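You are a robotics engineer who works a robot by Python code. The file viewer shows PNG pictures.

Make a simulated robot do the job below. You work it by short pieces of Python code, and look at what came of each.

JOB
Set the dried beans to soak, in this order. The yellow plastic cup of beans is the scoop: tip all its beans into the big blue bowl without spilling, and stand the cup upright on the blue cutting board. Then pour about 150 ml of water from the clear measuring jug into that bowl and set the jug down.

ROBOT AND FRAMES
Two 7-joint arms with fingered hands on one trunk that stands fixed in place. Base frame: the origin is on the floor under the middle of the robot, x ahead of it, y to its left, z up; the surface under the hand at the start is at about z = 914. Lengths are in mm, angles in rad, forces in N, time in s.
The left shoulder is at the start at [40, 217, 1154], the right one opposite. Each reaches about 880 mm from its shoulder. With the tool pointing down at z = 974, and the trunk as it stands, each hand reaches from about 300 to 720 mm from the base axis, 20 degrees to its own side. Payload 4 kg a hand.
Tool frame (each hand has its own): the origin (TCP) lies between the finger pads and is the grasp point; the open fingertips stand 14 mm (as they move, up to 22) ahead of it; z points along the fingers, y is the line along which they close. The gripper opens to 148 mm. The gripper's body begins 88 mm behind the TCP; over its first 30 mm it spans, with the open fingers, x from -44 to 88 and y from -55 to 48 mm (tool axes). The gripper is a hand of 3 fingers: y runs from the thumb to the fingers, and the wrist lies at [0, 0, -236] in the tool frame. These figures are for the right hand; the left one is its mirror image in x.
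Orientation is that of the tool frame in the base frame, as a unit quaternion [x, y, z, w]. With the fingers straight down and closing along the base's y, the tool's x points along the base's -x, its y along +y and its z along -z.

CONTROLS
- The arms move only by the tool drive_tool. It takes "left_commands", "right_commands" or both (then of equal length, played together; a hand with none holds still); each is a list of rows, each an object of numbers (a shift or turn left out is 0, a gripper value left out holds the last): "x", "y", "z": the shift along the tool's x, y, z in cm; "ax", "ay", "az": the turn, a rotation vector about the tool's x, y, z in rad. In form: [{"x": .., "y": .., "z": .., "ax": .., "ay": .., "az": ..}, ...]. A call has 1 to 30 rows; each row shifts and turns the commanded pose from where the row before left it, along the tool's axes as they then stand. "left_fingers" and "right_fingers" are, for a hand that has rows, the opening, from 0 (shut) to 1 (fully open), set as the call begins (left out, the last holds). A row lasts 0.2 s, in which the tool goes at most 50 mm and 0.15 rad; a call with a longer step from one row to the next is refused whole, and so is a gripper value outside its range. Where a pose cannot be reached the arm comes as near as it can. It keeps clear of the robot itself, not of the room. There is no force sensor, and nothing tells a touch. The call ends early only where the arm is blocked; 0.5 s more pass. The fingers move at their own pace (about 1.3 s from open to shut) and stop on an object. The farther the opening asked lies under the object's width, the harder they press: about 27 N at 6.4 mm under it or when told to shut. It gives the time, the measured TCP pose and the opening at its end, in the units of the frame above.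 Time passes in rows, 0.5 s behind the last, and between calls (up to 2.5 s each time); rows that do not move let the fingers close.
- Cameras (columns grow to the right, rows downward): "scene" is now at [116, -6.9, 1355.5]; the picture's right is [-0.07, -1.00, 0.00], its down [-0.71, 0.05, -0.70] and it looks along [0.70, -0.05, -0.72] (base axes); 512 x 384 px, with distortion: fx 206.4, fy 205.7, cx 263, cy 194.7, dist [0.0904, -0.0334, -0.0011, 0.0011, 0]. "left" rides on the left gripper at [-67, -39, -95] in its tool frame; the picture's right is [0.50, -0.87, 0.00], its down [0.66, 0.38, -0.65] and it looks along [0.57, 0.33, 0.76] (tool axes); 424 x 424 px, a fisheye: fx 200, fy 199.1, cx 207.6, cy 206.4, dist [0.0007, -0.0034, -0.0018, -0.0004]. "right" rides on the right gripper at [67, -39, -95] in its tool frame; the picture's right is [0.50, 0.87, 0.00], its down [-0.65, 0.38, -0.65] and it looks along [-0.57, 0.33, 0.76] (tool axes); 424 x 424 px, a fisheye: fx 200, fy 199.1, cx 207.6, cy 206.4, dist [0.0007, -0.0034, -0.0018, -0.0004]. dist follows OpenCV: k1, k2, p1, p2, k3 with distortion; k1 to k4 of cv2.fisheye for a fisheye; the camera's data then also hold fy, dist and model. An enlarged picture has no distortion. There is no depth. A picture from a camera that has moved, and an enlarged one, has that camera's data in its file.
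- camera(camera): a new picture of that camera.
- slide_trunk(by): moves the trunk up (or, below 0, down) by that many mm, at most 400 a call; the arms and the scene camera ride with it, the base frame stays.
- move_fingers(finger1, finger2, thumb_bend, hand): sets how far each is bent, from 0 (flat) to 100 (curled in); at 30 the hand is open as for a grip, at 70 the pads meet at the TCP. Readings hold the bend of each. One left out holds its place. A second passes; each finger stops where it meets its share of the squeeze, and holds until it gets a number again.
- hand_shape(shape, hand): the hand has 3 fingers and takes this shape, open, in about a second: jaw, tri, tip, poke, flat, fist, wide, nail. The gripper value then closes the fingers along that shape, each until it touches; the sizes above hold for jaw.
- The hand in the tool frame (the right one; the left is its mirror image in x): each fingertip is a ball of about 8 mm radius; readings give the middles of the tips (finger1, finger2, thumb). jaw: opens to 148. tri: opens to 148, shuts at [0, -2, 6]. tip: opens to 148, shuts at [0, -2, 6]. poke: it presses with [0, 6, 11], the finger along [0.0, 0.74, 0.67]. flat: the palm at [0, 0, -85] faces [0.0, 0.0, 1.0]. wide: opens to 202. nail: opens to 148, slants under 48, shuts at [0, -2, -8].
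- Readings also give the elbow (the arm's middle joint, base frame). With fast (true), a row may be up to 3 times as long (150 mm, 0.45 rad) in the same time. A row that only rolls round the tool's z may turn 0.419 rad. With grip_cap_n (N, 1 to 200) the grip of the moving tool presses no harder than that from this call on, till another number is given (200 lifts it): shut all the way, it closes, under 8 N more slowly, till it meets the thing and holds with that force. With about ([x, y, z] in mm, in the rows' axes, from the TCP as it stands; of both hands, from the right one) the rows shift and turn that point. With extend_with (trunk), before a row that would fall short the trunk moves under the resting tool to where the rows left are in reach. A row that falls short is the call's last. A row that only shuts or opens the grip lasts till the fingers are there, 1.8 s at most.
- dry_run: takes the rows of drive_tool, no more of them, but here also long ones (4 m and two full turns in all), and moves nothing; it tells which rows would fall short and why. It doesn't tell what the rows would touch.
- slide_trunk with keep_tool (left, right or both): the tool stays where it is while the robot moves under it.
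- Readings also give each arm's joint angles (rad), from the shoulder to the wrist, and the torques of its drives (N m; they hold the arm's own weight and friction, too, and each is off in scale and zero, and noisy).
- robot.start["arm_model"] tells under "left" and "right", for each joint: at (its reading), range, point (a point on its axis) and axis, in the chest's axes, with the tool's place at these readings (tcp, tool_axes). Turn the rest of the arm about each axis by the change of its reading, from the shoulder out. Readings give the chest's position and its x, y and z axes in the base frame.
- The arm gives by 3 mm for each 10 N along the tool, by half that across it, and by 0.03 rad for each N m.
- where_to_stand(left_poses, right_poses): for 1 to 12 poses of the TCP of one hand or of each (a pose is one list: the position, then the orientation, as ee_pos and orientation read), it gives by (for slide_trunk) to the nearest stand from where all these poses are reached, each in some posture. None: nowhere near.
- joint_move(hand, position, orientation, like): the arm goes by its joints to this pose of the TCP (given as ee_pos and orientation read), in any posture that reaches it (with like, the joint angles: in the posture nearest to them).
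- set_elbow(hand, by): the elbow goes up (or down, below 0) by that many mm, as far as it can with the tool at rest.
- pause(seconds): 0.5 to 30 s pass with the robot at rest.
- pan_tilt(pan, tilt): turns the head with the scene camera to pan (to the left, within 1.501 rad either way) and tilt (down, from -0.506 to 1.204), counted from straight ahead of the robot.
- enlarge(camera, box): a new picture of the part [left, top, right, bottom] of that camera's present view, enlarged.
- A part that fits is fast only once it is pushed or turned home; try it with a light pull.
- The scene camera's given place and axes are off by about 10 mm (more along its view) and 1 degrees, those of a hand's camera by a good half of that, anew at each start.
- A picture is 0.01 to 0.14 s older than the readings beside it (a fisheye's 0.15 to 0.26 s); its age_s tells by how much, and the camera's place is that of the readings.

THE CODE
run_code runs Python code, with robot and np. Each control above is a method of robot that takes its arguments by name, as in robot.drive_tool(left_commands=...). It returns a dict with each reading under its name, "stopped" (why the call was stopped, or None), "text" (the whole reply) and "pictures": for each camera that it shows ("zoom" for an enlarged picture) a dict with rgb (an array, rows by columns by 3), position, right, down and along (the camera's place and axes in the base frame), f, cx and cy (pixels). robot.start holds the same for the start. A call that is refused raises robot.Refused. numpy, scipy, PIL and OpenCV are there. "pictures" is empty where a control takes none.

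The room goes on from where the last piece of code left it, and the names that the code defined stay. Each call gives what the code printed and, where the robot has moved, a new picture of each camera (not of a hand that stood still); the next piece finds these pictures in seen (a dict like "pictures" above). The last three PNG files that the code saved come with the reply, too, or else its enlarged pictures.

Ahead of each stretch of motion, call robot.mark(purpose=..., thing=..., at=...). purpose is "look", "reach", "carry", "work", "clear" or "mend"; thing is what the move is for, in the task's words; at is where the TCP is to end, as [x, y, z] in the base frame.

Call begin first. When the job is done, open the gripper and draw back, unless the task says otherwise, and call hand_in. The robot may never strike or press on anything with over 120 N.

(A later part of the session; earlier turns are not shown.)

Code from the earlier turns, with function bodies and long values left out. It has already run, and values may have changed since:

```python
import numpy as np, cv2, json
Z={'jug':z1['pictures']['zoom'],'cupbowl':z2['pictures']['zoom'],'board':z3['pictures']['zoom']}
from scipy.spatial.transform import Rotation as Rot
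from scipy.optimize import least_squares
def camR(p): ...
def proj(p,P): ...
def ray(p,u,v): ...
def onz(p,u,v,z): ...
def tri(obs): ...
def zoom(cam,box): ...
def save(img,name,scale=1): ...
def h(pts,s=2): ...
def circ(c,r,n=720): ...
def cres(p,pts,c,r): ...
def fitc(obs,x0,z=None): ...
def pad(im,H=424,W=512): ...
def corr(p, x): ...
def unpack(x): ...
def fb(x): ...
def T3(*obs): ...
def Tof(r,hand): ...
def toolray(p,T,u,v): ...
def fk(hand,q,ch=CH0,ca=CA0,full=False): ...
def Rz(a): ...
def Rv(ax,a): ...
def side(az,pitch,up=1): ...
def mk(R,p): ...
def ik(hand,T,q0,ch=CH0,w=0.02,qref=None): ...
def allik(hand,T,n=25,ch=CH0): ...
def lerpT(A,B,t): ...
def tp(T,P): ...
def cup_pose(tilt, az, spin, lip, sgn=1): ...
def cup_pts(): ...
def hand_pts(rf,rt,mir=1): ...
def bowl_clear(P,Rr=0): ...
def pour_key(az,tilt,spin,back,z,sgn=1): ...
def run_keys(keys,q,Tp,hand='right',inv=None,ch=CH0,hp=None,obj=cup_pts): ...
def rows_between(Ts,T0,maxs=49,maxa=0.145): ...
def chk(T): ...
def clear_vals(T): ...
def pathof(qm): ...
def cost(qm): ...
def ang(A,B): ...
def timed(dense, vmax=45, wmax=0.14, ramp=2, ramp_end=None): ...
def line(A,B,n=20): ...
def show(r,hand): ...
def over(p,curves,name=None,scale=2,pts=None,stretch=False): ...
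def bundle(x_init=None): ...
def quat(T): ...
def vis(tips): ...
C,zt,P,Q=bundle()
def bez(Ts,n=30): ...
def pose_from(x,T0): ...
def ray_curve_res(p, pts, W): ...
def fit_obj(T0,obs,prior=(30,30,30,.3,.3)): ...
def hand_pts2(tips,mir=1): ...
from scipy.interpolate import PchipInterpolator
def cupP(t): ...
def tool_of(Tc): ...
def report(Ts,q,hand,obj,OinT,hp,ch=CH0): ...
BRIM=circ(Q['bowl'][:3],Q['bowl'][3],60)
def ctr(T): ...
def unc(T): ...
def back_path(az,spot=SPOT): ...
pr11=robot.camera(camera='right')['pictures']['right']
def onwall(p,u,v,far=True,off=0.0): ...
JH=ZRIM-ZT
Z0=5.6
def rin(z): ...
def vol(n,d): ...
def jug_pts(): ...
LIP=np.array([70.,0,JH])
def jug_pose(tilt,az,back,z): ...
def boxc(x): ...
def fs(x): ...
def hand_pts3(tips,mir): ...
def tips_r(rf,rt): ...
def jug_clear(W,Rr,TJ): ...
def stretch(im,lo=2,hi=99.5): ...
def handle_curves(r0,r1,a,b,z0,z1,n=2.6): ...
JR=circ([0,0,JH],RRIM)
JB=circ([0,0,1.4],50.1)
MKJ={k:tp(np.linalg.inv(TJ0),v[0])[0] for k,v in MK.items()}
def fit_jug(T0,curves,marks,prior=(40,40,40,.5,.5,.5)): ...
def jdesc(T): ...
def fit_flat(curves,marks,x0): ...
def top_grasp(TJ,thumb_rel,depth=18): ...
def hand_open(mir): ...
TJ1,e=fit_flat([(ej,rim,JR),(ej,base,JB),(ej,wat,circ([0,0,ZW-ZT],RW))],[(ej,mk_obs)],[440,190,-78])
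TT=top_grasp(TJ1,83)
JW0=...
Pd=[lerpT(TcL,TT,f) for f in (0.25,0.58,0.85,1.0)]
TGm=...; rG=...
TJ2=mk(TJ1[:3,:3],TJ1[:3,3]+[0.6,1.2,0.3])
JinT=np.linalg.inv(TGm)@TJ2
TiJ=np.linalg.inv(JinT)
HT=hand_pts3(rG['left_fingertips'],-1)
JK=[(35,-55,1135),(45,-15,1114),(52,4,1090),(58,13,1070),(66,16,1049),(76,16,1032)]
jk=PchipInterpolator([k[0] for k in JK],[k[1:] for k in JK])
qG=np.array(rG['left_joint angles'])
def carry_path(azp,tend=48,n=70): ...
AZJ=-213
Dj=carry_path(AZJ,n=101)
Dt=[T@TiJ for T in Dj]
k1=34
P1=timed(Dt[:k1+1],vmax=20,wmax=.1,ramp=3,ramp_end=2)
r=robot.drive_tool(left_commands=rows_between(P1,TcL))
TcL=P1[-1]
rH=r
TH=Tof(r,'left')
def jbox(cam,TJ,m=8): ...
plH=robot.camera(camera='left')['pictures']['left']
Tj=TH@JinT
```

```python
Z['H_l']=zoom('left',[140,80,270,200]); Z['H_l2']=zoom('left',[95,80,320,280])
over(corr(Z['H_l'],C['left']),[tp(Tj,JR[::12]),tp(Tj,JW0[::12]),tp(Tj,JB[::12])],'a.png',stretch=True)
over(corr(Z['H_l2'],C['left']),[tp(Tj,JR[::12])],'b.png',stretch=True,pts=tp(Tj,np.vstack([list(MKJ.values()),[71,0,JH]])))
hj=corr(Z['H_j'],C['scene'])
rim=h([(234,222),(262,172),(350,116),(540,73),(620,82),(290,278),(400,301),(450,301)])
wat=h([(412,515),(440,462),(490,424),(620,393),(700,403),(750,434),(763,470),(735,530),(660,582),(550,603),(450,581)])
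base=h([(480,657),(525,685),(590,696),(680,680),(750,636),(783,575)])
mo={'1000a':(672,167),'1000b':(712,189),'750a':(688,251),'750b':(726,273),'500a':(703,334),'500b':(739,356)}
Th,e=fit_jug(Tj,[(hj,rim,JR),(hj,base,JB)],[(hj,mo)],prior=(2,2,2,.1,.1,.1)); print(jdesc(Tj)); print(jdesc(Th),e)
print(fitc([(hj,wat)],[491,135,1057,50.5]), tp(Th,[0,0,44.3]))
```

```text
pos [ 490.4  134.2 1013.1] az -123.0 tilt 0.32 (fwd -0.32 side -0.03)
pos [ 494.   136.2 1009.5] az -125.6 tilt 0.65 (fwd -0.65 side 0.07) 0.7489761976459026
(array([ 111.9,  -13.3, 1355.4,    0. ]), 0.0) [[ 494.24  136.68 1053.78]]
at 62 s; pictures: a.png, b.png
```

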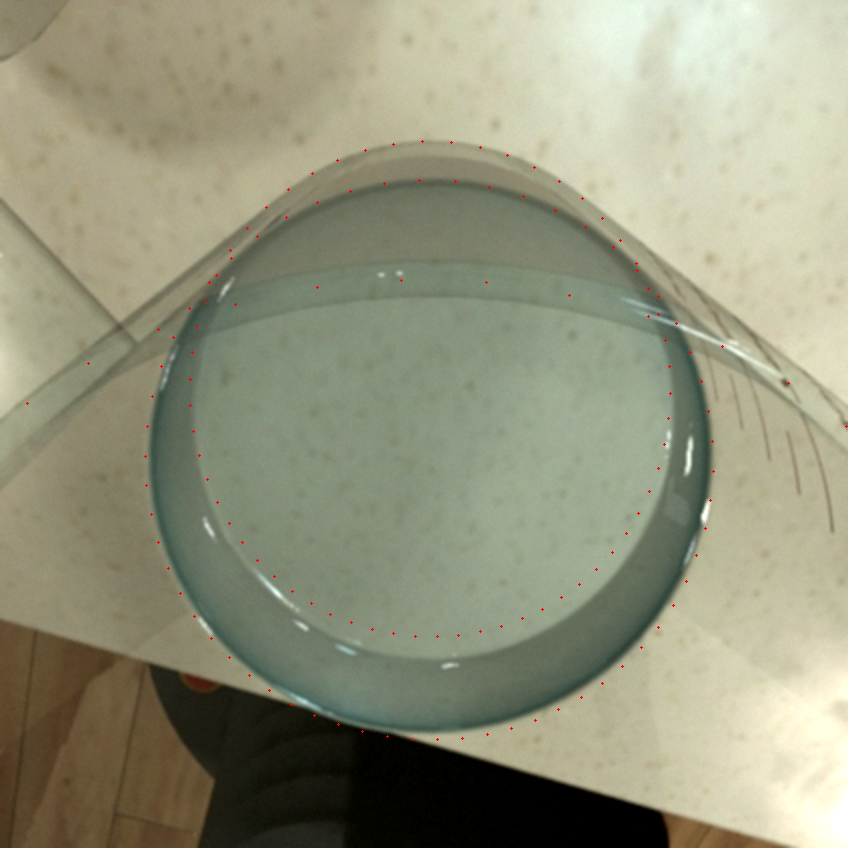

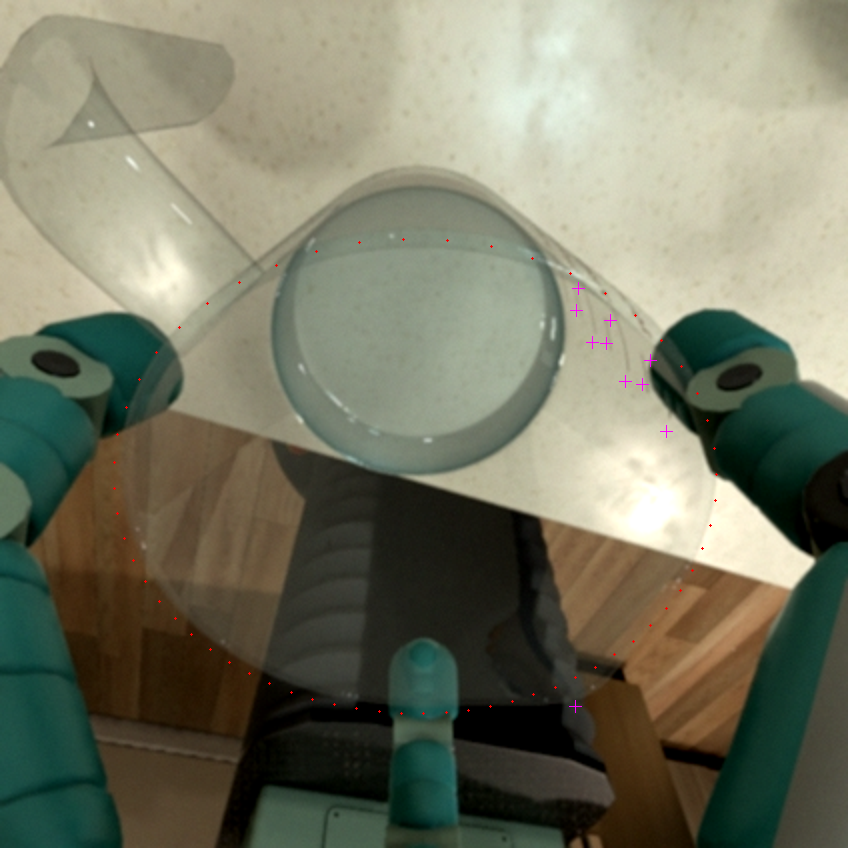

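```python
JinT=np.linalg.inv(TH)@lerpT(Tj,Th,0.5); TiJ_old=TiJ; TiJ=np.linalg.inv(JinT)
D2=[]
for i,T in enumerate(Dj[k1:]):
    w=min(1,i/25); D2.append(lerpT(T@TiJ_old,T@TiJ,w))
D2[0]=TcL
P2=timed(D2,vmax=22,wmax=.095,ramp=2,ramp_end=6); print(len(P2))
report(P2[::2]+[P2[-1]],np.array(rH['left_joint angles']),'left',jug_pts(),JinT,HT)
rows=rows_between(P2,TcL)
d=robot.dry_run(left_commands=rows); print(d['text'])
if 'every row is in reach' in d['text']:
    r=robot.drive_tool(left_commands=rows); show(r,'left'); TcL=P2[-1]; rI=r; TI=Tof(r,'left'); print(np.linalg.inv(TcL)@TI); Tj=TI@JinT; print(jdesc(Tj))
```

```text
27
[ 492.  133. 1149.] tilt 0 [ 2.27  0.44 -1.95  1.51 -1.56  1.92 -0.4 ] el [ 312.  346. 1365.] err 0 obj 129 hand 168 low 1013
[ 504.  121. 1156.] tilt 0 [ 2.26  0.38 -1.96  1.43 -1.56  1.94 -0.6 ] el [ 318.  327. 1368.] err 0 obj 113 hand 165 low 1020
[ 519.  105. 1163.] tilt 0 [ 2.25  0.32 -1.96  1.31 -1.56  1.97 -0.84] el [ 325.  304. 1369.] err 0 obj 93 hand 163 low 1027
[ 535.   89. 1169.] tilt 1 [ 2.24  0.25 -1.98  1.21 -1.56  1.99 -1.07] el [ 331.  279. 1370.] err 0 obj 73 hand 162 low 1032
[ 551.   73. 1173.] tilt 4 [ 2.24  0.19 -1.98  1.14 -1.58  1.98 -1.26] el [ 335.  258. 1370.] err 0 obj 53 hand 162 low 1035
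[ 568.   56. 1177.] tilt 7 [ 2.23  0.15 -1.97  1.08 -1.59  1.94 -1.43] el [ 339.  242. 1367.] err 0 obj 42 hand 161 low 1036
[ 588.   40. 1178.] tilt 10 [ 2.2   0.12 -1.95  1.03 -1.61  1.87 -1.57] el [ 343.  231. 1362.] err 0 obj 42 hand 160 low 1036
[ 610.   23. 1179.] tilt 15 [ 2.17  0.1  -1.91  0.98 -1.62  1.78 -1.7 ] el [ 349.  223. 1353.] err 0 obj 38 hand 157 low 1035
[ 637.    5. 1177.] tilt 20 [ 2.13  0.09 -1.86  0.93 -1.62  1.67 -1.83] el [ 358.  219. 1340.] err 0 obj 31 hand 143 low 1033
[ 672.  -16. 1172.] tilt 27 [ 2.06  0.07 -1.81  0.86 -1.62  1.52 -1.91] el [ 369.  213. 1320.] err 0 obj 64 hand 128 low 1030
[ 709.  -38. 1165.] tilt 35 [ 1.99  0.04 -1.76  0.81 -1.65  1.34 -1.85] el [ 379.  203. 1298.] err 0 obj 53 hand 125 low 1027
[ 739.  -52. 1157.] tilt 42 [ 1.93  0.02 -1.73  0.76 -1.67  1.19 -1.81] el [ 386.  195. 1278.] err 0 obj 33 hand 125 low 1024
[ 758.  -60. 1151.] tilt 46 [ 1.89  0.01 -1.7   0.72 -1.69  1.09 -1.79] el [ 391.  189. 1264.] err 0 obj 19 hand 118 low 1022
[ 766.  -64. 1148.] tilt 48 [ 1.87 -0.   -1.69  0.7  -1.69  1.04 -1.79] el [ 392.  186. 1257.] err 0 obj 18 hand 112 low 1022
[ 766.  -64. 1148.] tilt 48 [ 1.87 -0.   -1.69  0.7  -1.69  1.04 -1.79] el [ 392.  186. 1257.] err 0 obj 18 hand 112 low 1022
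every row is in reach
left fingertips at the last pose, as now bent (base frame): [[816.0, -65.0, 1189.0], [760.0, -17.0, 1109.0], [732.0, -116.0, 1141.0]]
t 68.3 stopped None
  ee_pos [766.1, -64.4, 1150.7]
  orientation [0.304, 0.862, -0.095, 0.395]
  opening 111.5
  bend [40.0, 41.0, 41.0]
  fingertips [[-54.8, 31.8, 6.6], [54.2, 30.7, 5.8], [-0.1, -64.6, 6.7]]
  joint angles [1.876, 0.019, -1.688, 0.744, -1.709, 1.042, -1.758]
  joint torques [23.47, 0.65, 4.93, -2.64, -0.53, -1.68, -0.05]
  elbow [390.2, 193.6, 1258.8]
  chest [5.6, -2.0, 1153.4]
[[ 1.   -0.   -0.   -2.3 ]
 [ 0.    1.   -0.   -0.47]
 [ 0.    0.    1.   -1.34]
 [ 0.    0.    0.    1.  ]]
pos [ 851.  -121.  1061.7] az 146.8 tilt 48.15 (fwd 48.15 side 0.03)
at 68 s; pictures: scene, left
```

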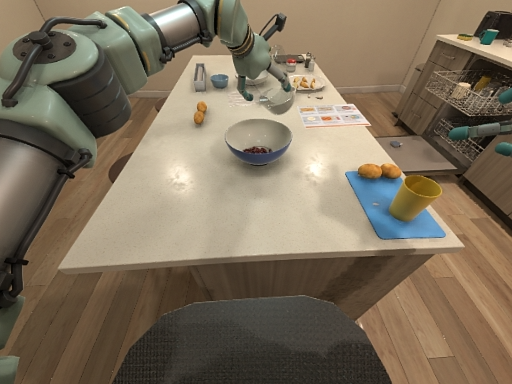

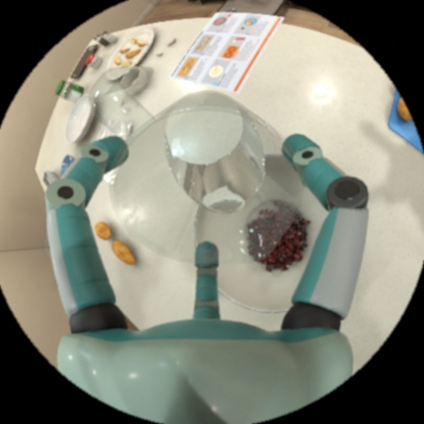

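```python
from scipy.optimize import brentq
def level(Tj,V):
    n=Tj[2,:3]; d=brentq(lambda d:vol(n,d)-V,-100,200); return n,d
def outline(Tj,V=None,d=None,npts=240):
    n=Tj[2,:3]
    if d is None: n,d=level(Tj,V)
    L=[]
    for a in np.linspace(0,2*np.pi,npts,endpoint=False):
        e=np.array([np.cos(a),np.sin(a)]); k=n[:2]@e
        z=(d-k*(50.5-0.073*44.3))/(n[2]+k*0.073)
        if Z0<=z<=JH: L.append([*(e*rin(z)),z])
    if np.hypot(n[0],n[1])>0.1:
        m=n[:2]/np.linalg.norm(n[:2]); s0=(d-n[2]*Z0)/np.linalg.norm(n[:2]); R0=rin(Z0)
        if abs(s0)<R0:
            for w in np.linspace(-1,1,40)*np.sqrt(R0**2-s0**2): L.append([*(m*s0+w*np.array([-m[1],m[0]])),Z0])
    return tp(Tj,np.array(L))
Z['I_s']=zoom('scene',[238,62,312,122]); Z['I_l']=zoom('left',[145,85,290,235])
Wl=outline(Tj,290)
i1=over(corr(Z['I_s'],C['scene']),[Wl[::4],tp(Tj,JR[::16]),tp(Tj,JB[::16])],'a.png',stretch=True,pts=tp(Tj,[LIP]))
i2=over(corr(Z['I_l'],C['left']),[Wl[::4],tp(Tj,JR[::12]),tp(Tj,JB[::16])],'b.png',stretch=True)
print('lip',tp(Tj,LIP),'level z',Wl[0,2])
```

```text
lip [[ 721.05  -36.08 1106.86]] level z 1089.1704329841466
at 69 s; pictures: a.png, b.png
```

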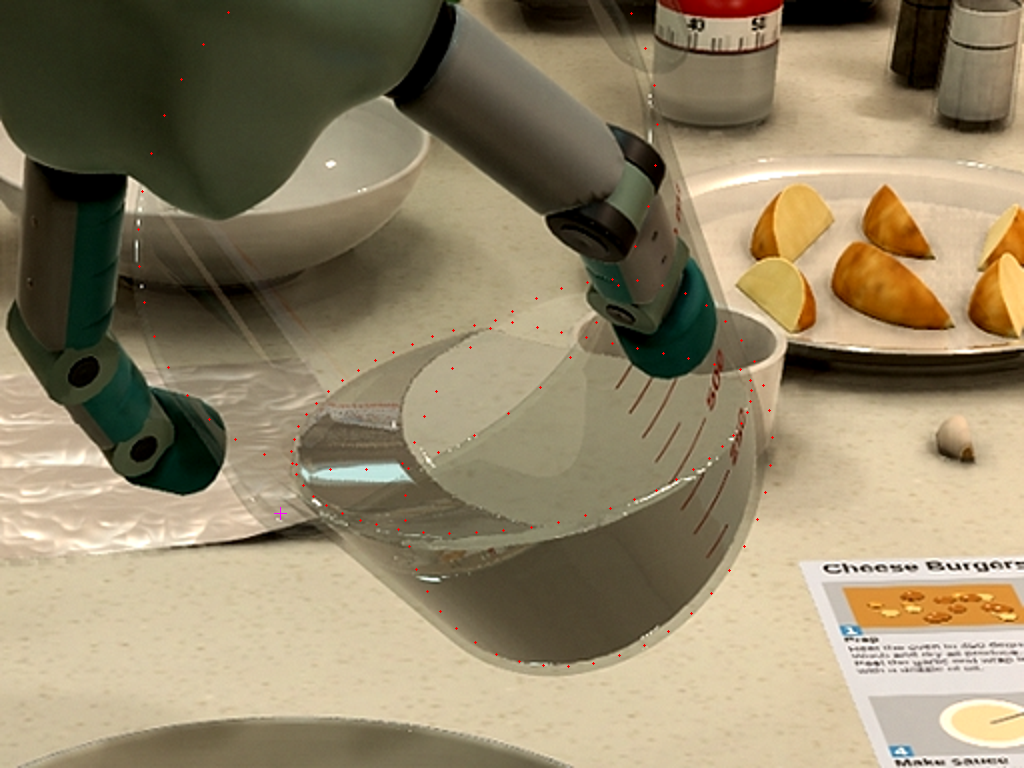

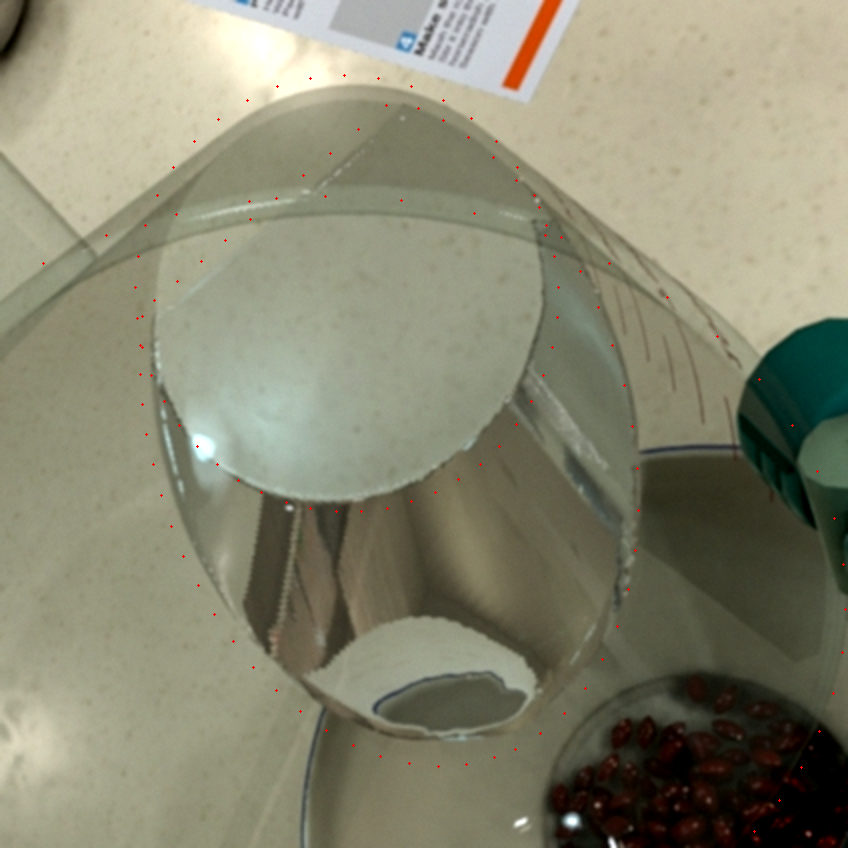

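```python
def mkpt(ml,az):
    zz={125:None,250:39.6,375:54.7,500:69.3,625:83.3,750:97.2,875:110.3,1000:123.3}[ml]; rr_=rin(zz)+1.7
    return np.array([rr_*np.cos(np.radians(az)),rr_*np.sin(np.radians(az)),zz])
print({k:(round(float(np.degrees(np.arctan2(v[1],v[0]))),1),round(float(v[2]),1)) for k,v in MKJ.items()})
def relcam(p,T):
    q=dict(p); Ti=np.linalg.inv(T); q['position']=tp(Ti,p['position'])[0]
    for k in('right','down','along'): q[k]=Ti[:3,:3]@p[k]
    return q
def wall_hit(p,u,v):
    # far crossing of a pixel ray with the inner wall or the floor (jug frame)
    d=ray(p,u,v); o=p['position']; a0=50.5-0.073*44.3+0.073*o[2]; b0=0.073*d[2]
    A=d[0]**2+d[1]**2-b0**2; B=2*(o[0]*d[0]+o[1]*d[1]-a0*b0); Cc=o[0]**2+o[1]**2-a0**2
    t=(-B+np.sqrt(max(B*B-4*A*Cc,0)))/(2*A); return o+t*d
def full_outline(n,d,npts=720):
    a=np.linspace(0,2*np.pi,npts,endpoint=False); k=n[0]*np.cos(a)+n[1]*np.sin(a)
    z=(d-k*(50.5-0.073*44.3))/(n[2]+k*0.073); return np.stack([np.cos(a)*rin(z),np.sin(a)*rin(z),z],1)
def floor_line(n,d):
    m=n[:2]/np.linalg.norm(n[:2]); s0=(d-n[2]*Z0)/np.linalg.norm(n[:2]); w=np.linspace(-70,70,281)
    return np.c_[m[0]*s0-w*m[1],m[1]*s0+w*m[0],np.full(len(w),Z0)]
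H_w=h([(430,180),(300,208),(205,300),(150,455),(205,622),(300,700),(430,731),(580,685),(680,585),(712,450),(660,295),(560,212)])
H_rim=h([(430,278),(250,298),(600,300),(100,355),(750,358)])
H_base=h([(430,141),(335,163),(530,165)])
H_mk=[(mkpt(750,68.8),(832,532)),(mkpt(625,68.8),(800,494)),(mkpt(500,68.8),(770,460)),(mkpt(375,68.8),(742,430))]
H2_rim=h([(122,450),(143,555),(200,635),(260,675),(340,698),(480,703),(680,585),(712,510)])
I_w=h([(154,350),(165,450),(190,530),(240,620),(305,690),(370,725),(440,739),(520,725),(575,675),(615,610),(638,470),(628,370),(590,270)])
I_f=h([(320,187),(360,148),(403,105)])
I_rim=h([(370,199),(200,218),(520,218),(60,275),(660,290)])
I_mk=[(mkpt(750,68.8),(703,423)),(mkpt(625,68.8),(675,391)),(mkpt(500,68.8),(648,360)),(mkpt(375,68.8),(624,333)),(mkpt(875,68.8),(736,459))]
def pt_res(p,X,uv):
    d=ray(p,*h(uv)); w=X-p['position']; return list(w-d*(w@d))
JRm=circ([0,0,JH],58.6)
def fcal(x):
    dC=x[:6]; JT=pose_from(x[6:12],JinT); out=[]
    TjH=TH@JT; TjI=TI@JT@mk(Rot.from_rotvec([x[14],x[15],0]).as_matrix(),[0,0,0])
    TjI[:3,3]+=tp(TI@JT,[0,0,128])[0]-tp(TjI,[0,0,128])[0]
    pH=relcam(corr(Z['H_l'],C['left']+dC),TjH); pH2=relcam(corr(Z['H_l2'],C['left']+dC),TjH); pI=relcam(corr(Z['I_l'],C['left']+dC),TjI)
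    out+=ray_curve_res(pH,H_w,full_outline(TjH[2,:3],x[12]))+ray_curve_res(pH,H_rim,JRm)+ray_curve_res(pH,H_base,JB)+ray_curve_res(pH2,H2_rim,JRm)
    for X,uv in H_mk: out+=pt_res(pH,X,uv)
    out+=ray_curve_res(pI,I_w,full_outline(TjI[2,:3],x[13]))+ray_curve_res(pI,I_f,floor_line(TjI[2,:3],x[13]))+ray_curve_res(pI,I_rim,JRm)
    for X,uv in I_mk: out+=pt_res(pI,X,uv)
    out=list(np.array(out)/0.4)
    out+=list(dC/np.array([2.5,2.5,4,.006,.006,.006]))+list(x[6:12]/np.array([1.5,1.5,2,.008,.008,.04]))+[x[14]/.015,x[15]/.015]
    fcal.T=(TjH,TjI,JT)
    return np.array(out)
x0=np.r_[np.zeros(12),44.3,level(Tj,290)[1],0,0]
rc=least_squares(fcal,x0,x_scale=[1,1,1,.01,.01,.01]*2+[1,1,.01,.01]); fcal(rc.x); TjH,TjI,JT=fcal.T
with np.printoptions(precision=3): print(rc.x,np.sqrt(np.mean(rc.fun**2)))
print('V upright',vol(TjH[2,:3],rc.x[12]),'V tilted',vol(TjI[2,:3],rc.x[13])); print(jdesc(TjH)); print(jdesc(TjI)); print(rc.fun.round(1))
CL2=C['left']+rc.x[:6]
Wl=outline(TjI,d=rc.x[13])
over(corr(Z['I_s'],C['scene']),[Wl[::4],tp(TjI,JR[::16]),tp(TjI,JB[::16])],'a.png',stretch=True,pts=tp(TjI,[mkpt(m,68.8) for m in (250,375,500,625,750,875)]+[LIP]))
over(corr(Z['I_l'],CL2),[Wl[::4],tp(TjI,JRm[::12]),tp(TjI,JB[::16])],'b.png',stretch=True)
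```

```text
{'1000a': (86.8, 123.2), '1000b': (69.0, 123.4), '875': (74.2, 110.2), '750a': (86.6, 97.4), '750b': (69.0, 97.1), '625': (74.2, 83.3), '500a': (86.8, 69.5), '500b': (68.8, 69.1), '375': (73.9, 54.7)}
[-1.766 -4.746 -1.767 -0.017 -0.006  0.025  1.608 -0.721  0.347 -0.011 -0.032  0.045 43.706 25.212  0.015  0.011] 1.783619191030571
V upright 287.0829598052996 V tilted 257.24264821130197
pos [ 490.7  134.3 1011.7] az -121.7 tilt 2.41 (fwd -2.31 side -0.68)
pos [ 850.2 -121.8 1061.8] az 148.5 tilt 46.95 (fwd 46.91 side 2.08)
[ 1.1 -0.3  2.2 -0.  -1.2 -0.8 -0.5  1.7  0.   1.   1.2  1.7  4.   3.4  4.   2.4  3.7 -0.8 -0.7  0.2  0.5  0.7 -2.1 -2.6  0.5 -0.5 -0.8 -0.2 -2.2  1.7 -1.2
 -2.5  0.8 -1.3 -2.2  0.3 -1.  -2.1  0.2 -0.9  1.6  1.4  0.9  0.3 -0.5  1.1  1.7 -0.2  1.7  0.6  0.2 -1.8 -1.8  0.4 -1.3 -3.3 -3.6 -2.8 -4.5 -1.6 -2.5  2.4
 -0.7  1.4  1.1 -0.8  0.6  1.3 -0.7  0.6  0.9 -0.5  0.4  3.  -1.1  1.9 -0.7 -1.9 -0.4 -2.8 -1.   4.2  1.1 -0.5  0.2 -1.4 -4.   1.1  1.   0.7]
at 69 s; pictures: a.png, b.png
```

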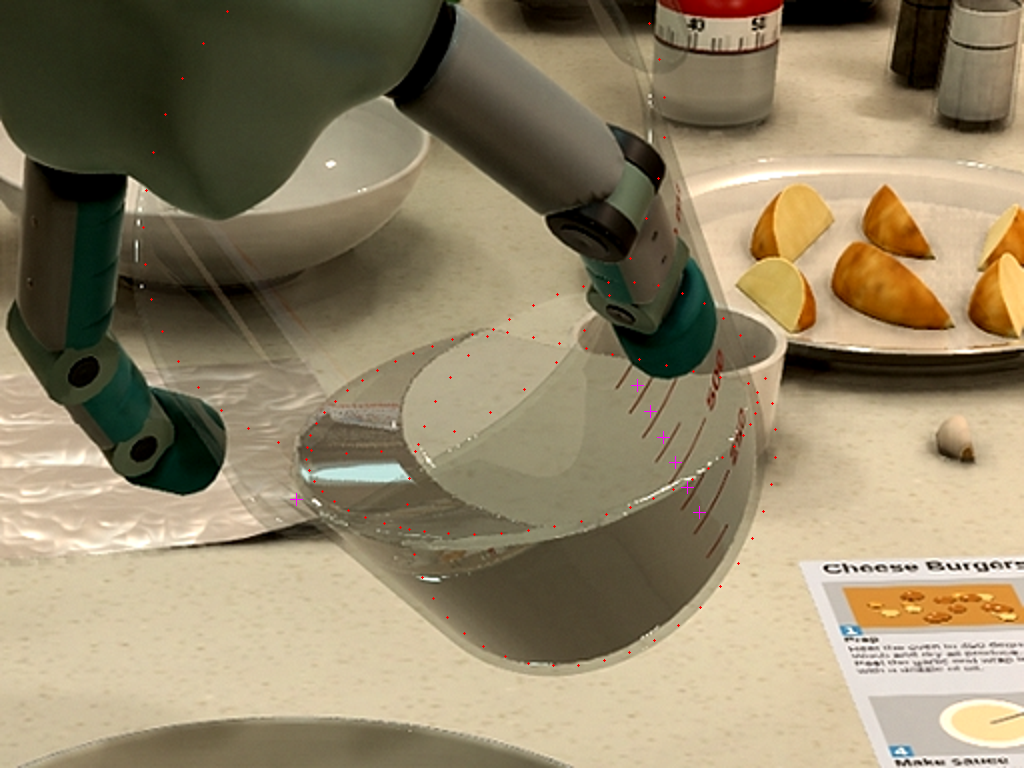

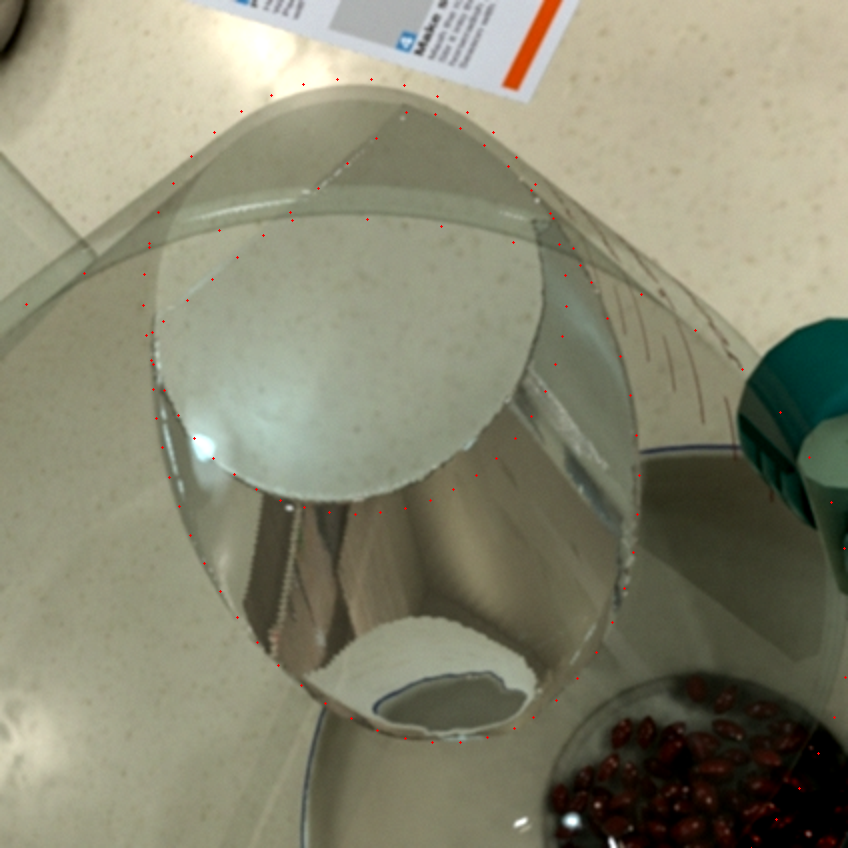

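```python
Z['I_l3']=zoom('left',[240,105,310,185]); Z['I_s2']=zoom('scene',[252,78,300,118]); plI=robot.camera(camera='left')['pictures']['left']
mp=np.array([mkpt(m,68.9) for m in (250,375,500,625,750,875,1000)]+[mkpt(m,86.8) for m in (250,500,750,1000)])
over(corr(Z['I_l3'],C['left']),[],'a.png',stretch=True,pts=tp(Tj,mp))
over(corr(Z['I_s2'],C['scene']),[],'b.png',stretch=True,pts=tp(Tj,mp))
over(corr(plI,C['left']),[BRIM],'c.png',pts=tp(TI,np.array(rI['left_fingertips'])))
```

```text
at 69 s; pictures: a.png, b.png, c.png
```

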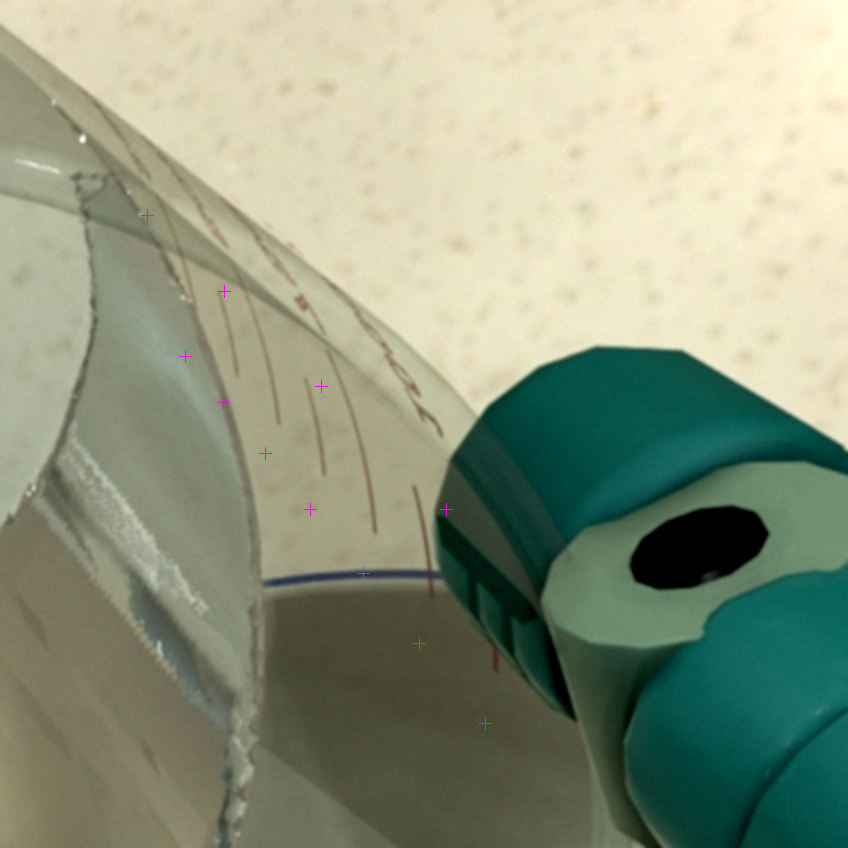

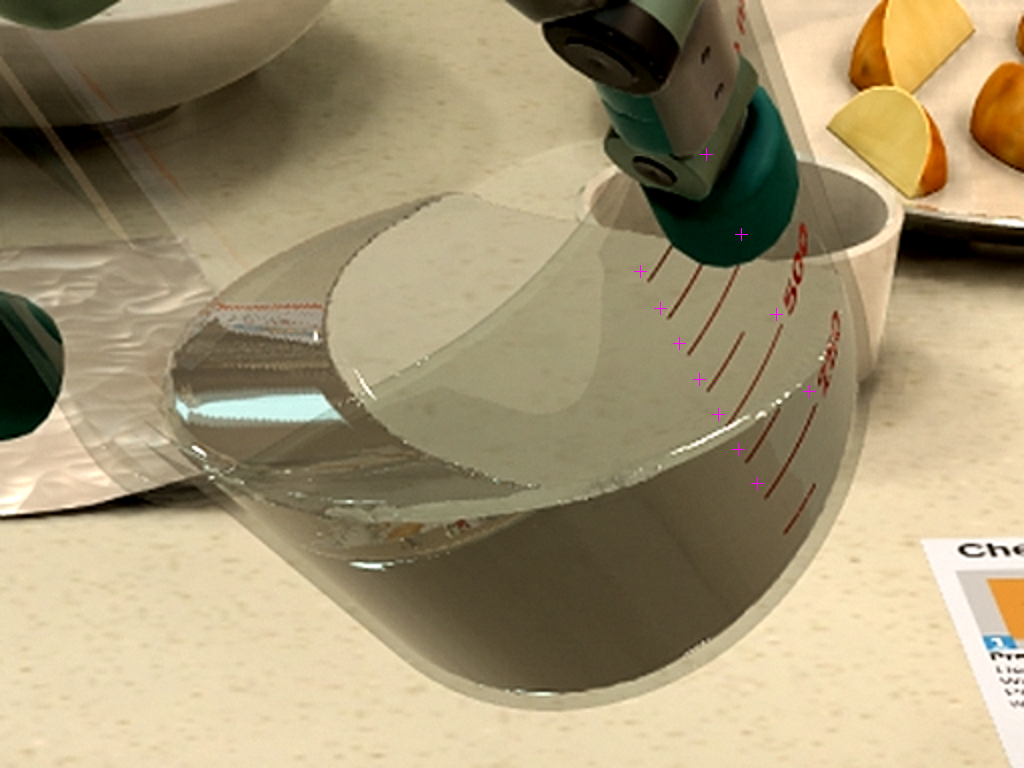

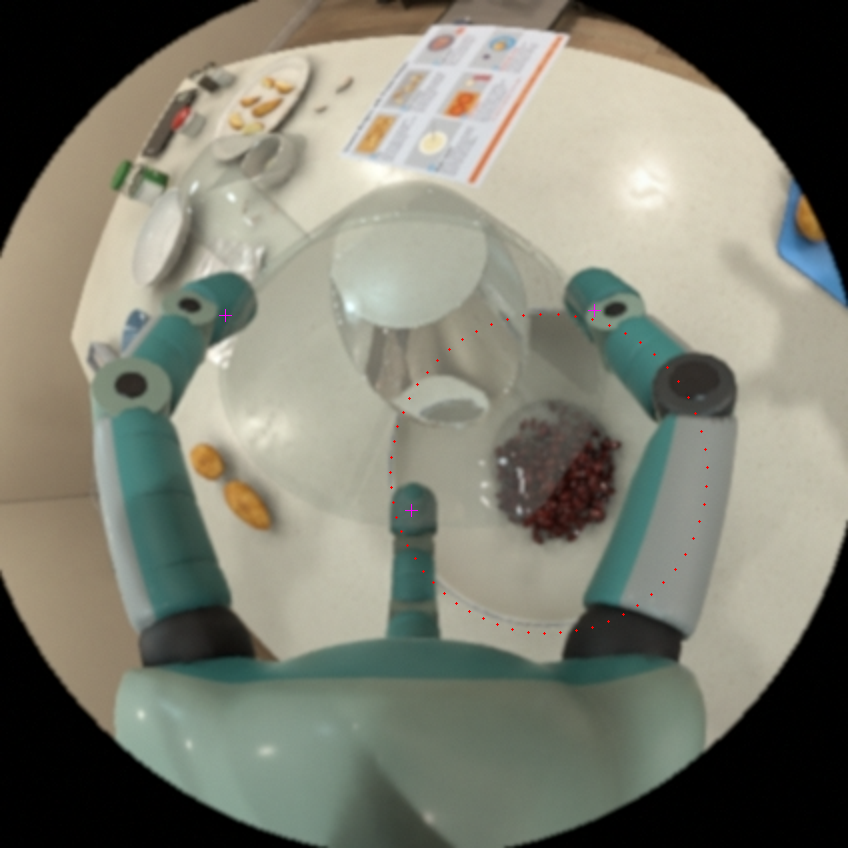

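```python
MZ={125:24.0,250:39.6,375:54.7,500:69.3,625:83.3,750:97.2,875:110.3,1000:123.3}
for m in (125,250): MZ[m]=brentq(lambda z:vol(np.array([0,0,1.]),z)-m-1,6,100)
print(MZ)
def mkpt(ml,az):
    zz=MZ[ml]; rr_=rin(zz)+1.7
    return np.array([rr_*np.cos(np.radians(az)),rr_*np.sin(np.radians(az)),zz])
def fit_state(Tj0,obs,V0,prior=(2.5,2.5,2.5,.012,.012,.05),verbose=True):
    # obs: list of dict(p, marks, rim, base, water, floor); pose turned about the grip centre
    G0=mk(np.eye(3),[0,0,128.]); 
    def pose(x): return Tj0@G0@mk(Rot.from_rotvec(x[3:6]).as_matrix(),x[:3])@np.linalg.inv(G0)
    def f(x):
        T=pose(x); n=T[2,:3]; out=[]
        for o in obs:
            p=relcam(o['p'],T)
            for (m,az),uv in o.get('marks',{}).items(): out+=pt_res(p,mkpt(m,az),uv)
            if 'rim' in o: out+=ray_curve_res(p,h(o['rim']),JRm)
            if 'base' in o: out+=ray_curve_res(p,h(o['base']),JB)
            if 'water' in o: out+=ray_curve_res(p,h(o['water']),full_outline(n,x[6]))
            if 'floor' in o: out+=ray_curve_res(p,h(o['floor']),floor_line(n,x[6]))
        return np.r_[np.array(out)/0.4,x[:6]/np.array(prior)]
    r=least_squares(f,np.r_[np.zeros(6),level(Tj0,V0)[1]],x_scale=[1,1,1,.01,.01,.01,1]); T=pose(r.x)
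    V=vol(T[2,:3],r.x[6])
    if verbose:
        with np.printoptions(precision=3): print('x',r.x,'rms %.2f'%np.sqrt(np.mean(r.fun**2))); 
        print(jdesc(T),'V %.0f'%V); print(r.fun.round(1))
    return T,r.x[6],V
sI=dict(p=corr(Z['I_s2'],C['scene']),
  marks={(1000,68.9):(648,282),(875,68.9):(668,319),(750,68.9):(688,355),(625,68.9):(707,391),(375,68.9):(746,463),(250,68.9):(765,498),(125,68.9):(785,533),(500,86.8):(782,325),(250,86.8):(817,405)},
  base=[(480,703),(560,710),(660,688),(760,622),(830,530),(865,430)],
  water=[(167,390),(175,350),(215,300),(280,258),(360,220),(440,194),(200,458),(260,487),(360,505),(480,508),(600,490),(680,455),(780,402),(825,360)],
  floor=[(500,200),(540,213),(575,222)])
sI2=dict(p=corr(Z['I_s'],C['scene']),rim=[(138,215),(139,280),(160,370),(652,90),(648,150),(570,345),(510,410)])
TjI,dI,V=fit_state(Tj,[{k:v for k,v in sI.items() if k!='floor'},sI2],290)
Wl=outline(TjI,d=dI)
over(sI['p'],[Wl[::3],tp(TjI,JRm[::12]),tp(TjI,JB[::12])],'a.png',stretch=True,pts=tp(TjI,mp))
```

```text
{125: 22.98915470494418, 250: 39.20151898734178, 375: 54.7, 500: 69.3, 625: 83.3, 750: 97.2, 875: 110.3, 1000: 123.3}
x [ 2.774  2.227  3.423 -0.    -0.004  0.013 27.187] rms 1.66
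pos [ 845.9 -120.3 1061.6] az 147.4 tilt 47.92 (fwd 47.92 side 0.57) V 286
[-0.6 -1.7  1.  -0.6 -1.8  1.  -0.6 -2.   1.1 -0.5 -1.8  1.  -1.  -2.4  1.3 -0.8 -2.3  1.2 -0.5 -2.5  1.1 -0.6 -1.7  0.9 -0.6 -2.2  1.1 -2.1  0.3  1.3  2.5
  3.4  4.   2.5  0.9  0.2  0.8 -0.2 -1.5  1.   1.5  1.9  0.2 -1.2  1.5  0.7  0.2 -1.1 -0.5 -3.6 -0.5  3.2  4.3  2.   1.1  0.9  1.4 -0.  -0.3  0.3]
at 69 s; pictures: a.png
```

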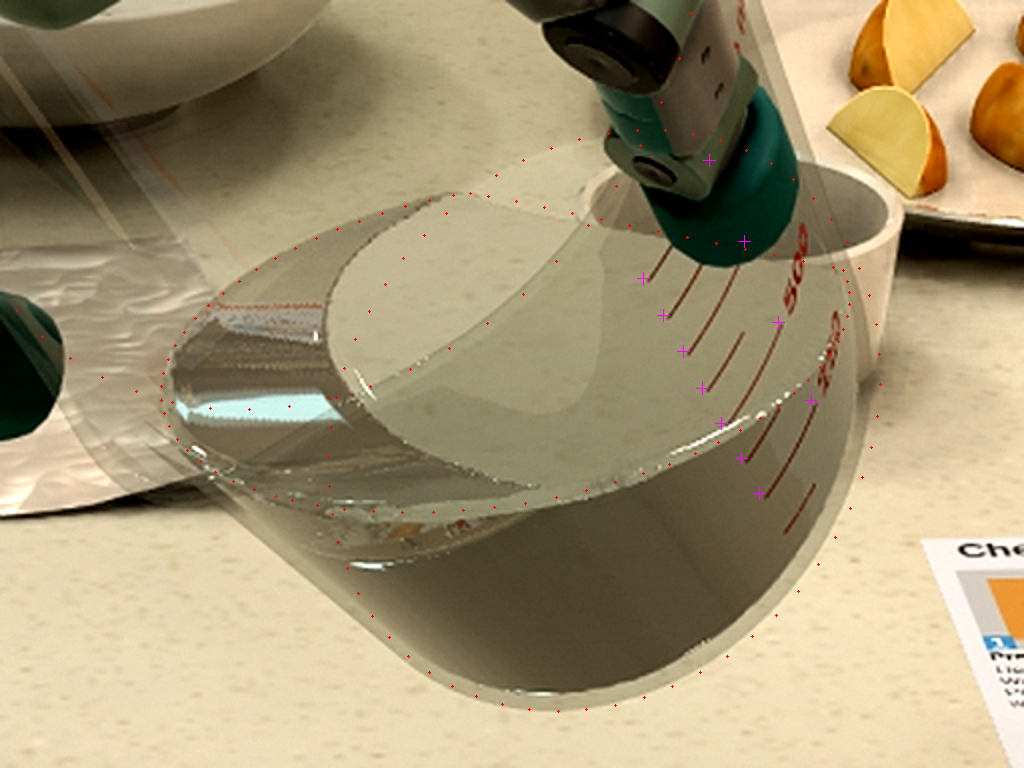

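```python
JinT=np.linalg.inv(TI)@lerpT(Tj,TjI,0.5); TiJ_old=TiJ; TiJ=np.linalg.inv(JinT)
def jtool(t): return jug_pose(t,AZJ,*jk(t))@TiJ
tl=[48.7,49.8,51.1,52.4,53.7,54.9,56,56.9,57.7,58.4,59,59.6,60.1,60.6,61]
Pp=[lerpT(jug_pose(t,AZJ,*jk(t))@TiJ_old,jtool(t),min(1,(i+1)/6)) for i,t in enumerate(tl)]
report(Pp[::3]+[jtool(t) for t in (61,64,67,70)],np.array(rI['left_joint angles']),'left',jug_pts(),JinT,HT)
d=robot.dry_run(left_commands=rows_between(Pp+[jtool(66),jtool(72)],TcL)); print(d['text'])
if 'every row is in reach' in d['text']:
    robot.mark(purpose='work',thing='pour about 150 ml of water into the big blue bowl',at=[float(v) for v in jtool(66)[:3,3].round()])
    r=robot.drive_tool(left_commands=rows_between(Pp,TcL)); show(r,'left'); TcL=Pp[-1]; rJ=r; TJm=Tof(r,'left'); Tj=TJm@JinT; print(jdesc(Tj),tp(Tj,LIP))
    Z['J_s']=zoom('scene',[232,80,322,165]); save(Z['J_s']['rgb'],'a.png',2)
    Z['J_l']=zoom('left',[145,85,325,285]); save(stretch(Z['J_l']['rgb']),'b.png',2)
```

```text
[ 768.  -64. 1146.] tilt 49 [ 1.86  0.01 -1.69  0.71 -1.71  1.03 -1.77] el [ 393.  188. 1254.] err 0 obj 17 hand 109 low 1021
[ 774.  -68. 1136.] tilt 52 [ 1.83  0.04 -1.68  0.8  -1.76  0.91 -1.66] el [ 397.  202. 1244.] err 0 obj 21 hand 96 low 1015
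[ 777.  -69. 1127.] tilt 56 [ 1.8   0.08 -1.69  0.89 -1.84  0.81 -1.53] el [ 400.  215. 1234.] err 0 obj 22 hand 85 low 1011
[ 777.  -69. 1122.] tilt 58 [ 1.78  0.11 -1.7   0.95 -1.91  0.75 -1.43] el [ 401.  225. 1227.] err 0 obj 22 hand 79 low 1009
[ 777.  -69. 1118.] tilt 60 [ 1.77  0.13 -1.7   0.99 -1.97  0.71 -1.35] el [ 402.  232. 1223.] err 0 obj 22 hand 75 low 1009
[ 776.  -69. 1116.] tilt 61 [ 1.76  0.14 -1.7   1.02 -2.01  0.69 -1.31] el [ 402.  236. 1221.] err 0 obj 21 hand 74 low 1008
[ 775.  -68. 1111.] tilt 64 [ 1.73  0.17 -1.69  1.09 -2.15  0.64 -1.17] el [ 403.  248. 1210.] err 0 obj 20 hand 68 low 1008
[ 772.  -66. 1106.] tilt 67 [ 1.69  0.2  -1.66  1.15 -2.31  0.62 -1.05] el [ 403.  259. 1197.] err 0 obj 20 hand 65 low 1008
[ 770.  -65. 1102.] tilt 70 [ 1.65  0.23 -1.61  1.21 -2.47  0.62 -0.95] el [ 404.  269. 1180.] err 0 obj 20 hand 62 low 1010
every row is in reach
left fingertips at the last pose, as now bent (base frame): [[801.0, -54.0, 1155.0], [779.0, -27.0, 1052.0], [737.0, -119.0, 1093.0]]
t 72.8 stopped None
  ee_pos [776.9, -68.0, 1118.9]
  orientation [0.288, 0.812, -0.118, 0.494]
  opening 111.5
  bend [40.0, 41.0, 41.0]
  fingertips [[-54.8, 31.8, 6.6], [54.2, 30.7, 5.8], [-0.1, -64.6, 6.7]]
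  joint angles [1.78, 0.148, -1.716, 1.04, -2.004, 0.679, -1.283]
  joint torques [23.3, -0.38, 6.99, -2.61, -0.83, -1.71, -0.07]
  elbow [400.5, 238.9, 1226.3]
  chest [5.7, -1.7, 1153.4]
pos [ 874.  -133.8 1054.8] az 146.9 tilt 61.15 (fwd 61.15 side 0.14) [[ 738.72  -45.7  1063.83]]
at 73 s; pictures: scene, left, a.png, b.png
```

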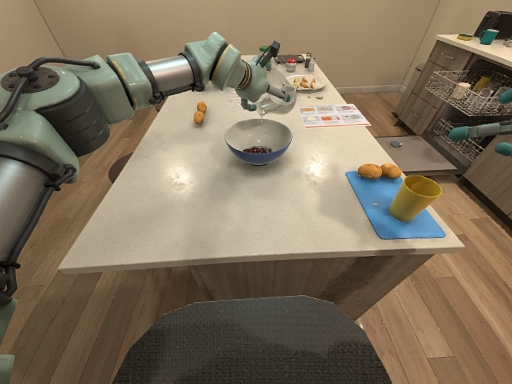

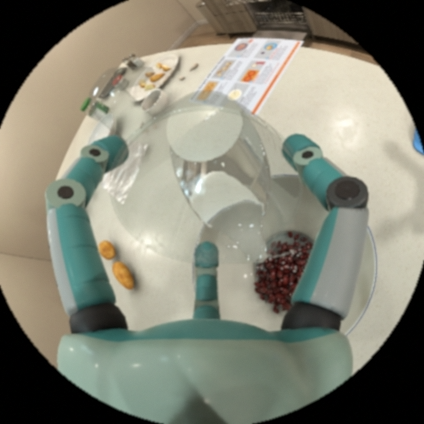

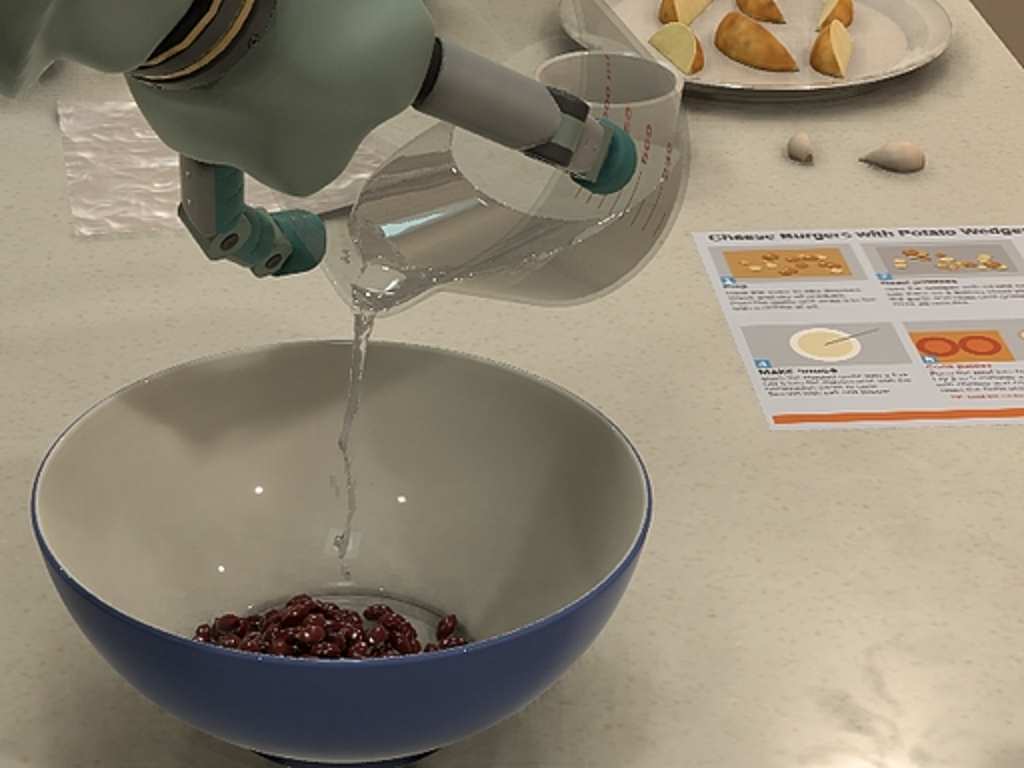

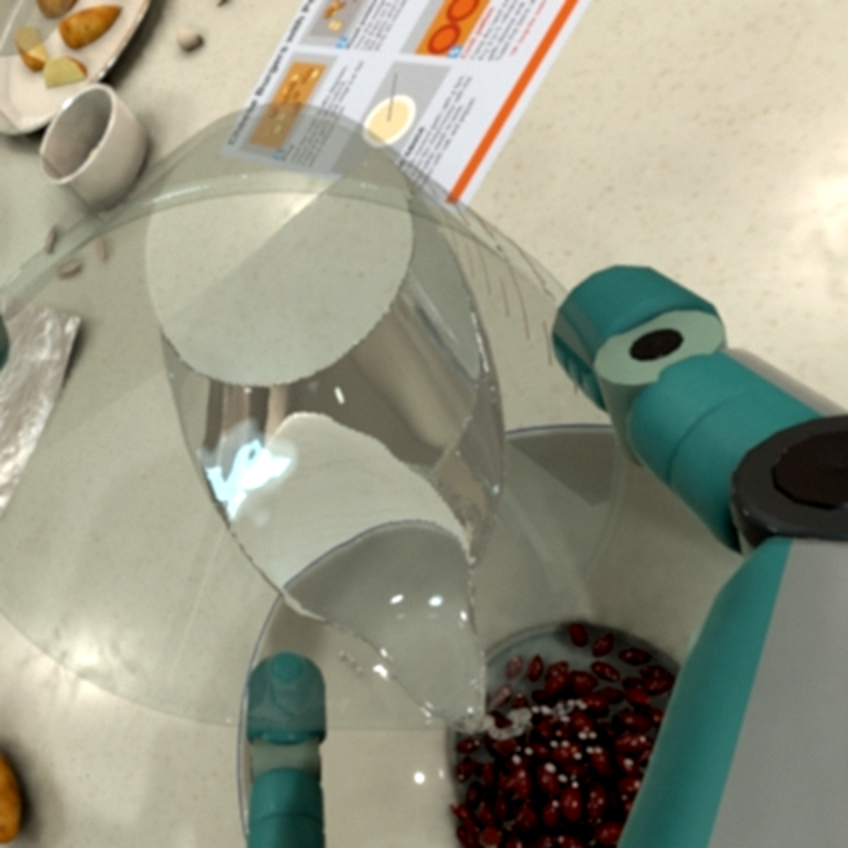

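```python
def gauge(tag,Tj,V):
    a=robot.enlarge(camera='scene',box=[250,80,300,120]); Z[tag+'_s']=a['pictures']['zoom']; print(a.get('time_s'),a['text'][:200])
    Z[tag+'_l']=zoom('left',[145,85,315,275])
    over(corr(Z[tag+'_s'],C['scene']),[outline(Tj,V)[::4],tp(Tj,JB[::16])],'a.png',stretch=True,pts=tp(Tj,np.vstack([mp,LIP])))
    save(stretch(Z[tag+'_l']['rgb']),'b.png',2)
gauge('K',Tj,235)
```

```text
None 10.01 times; it has an f, cx and cy of its own
at 76 s; pictures: a.png, b.png
```

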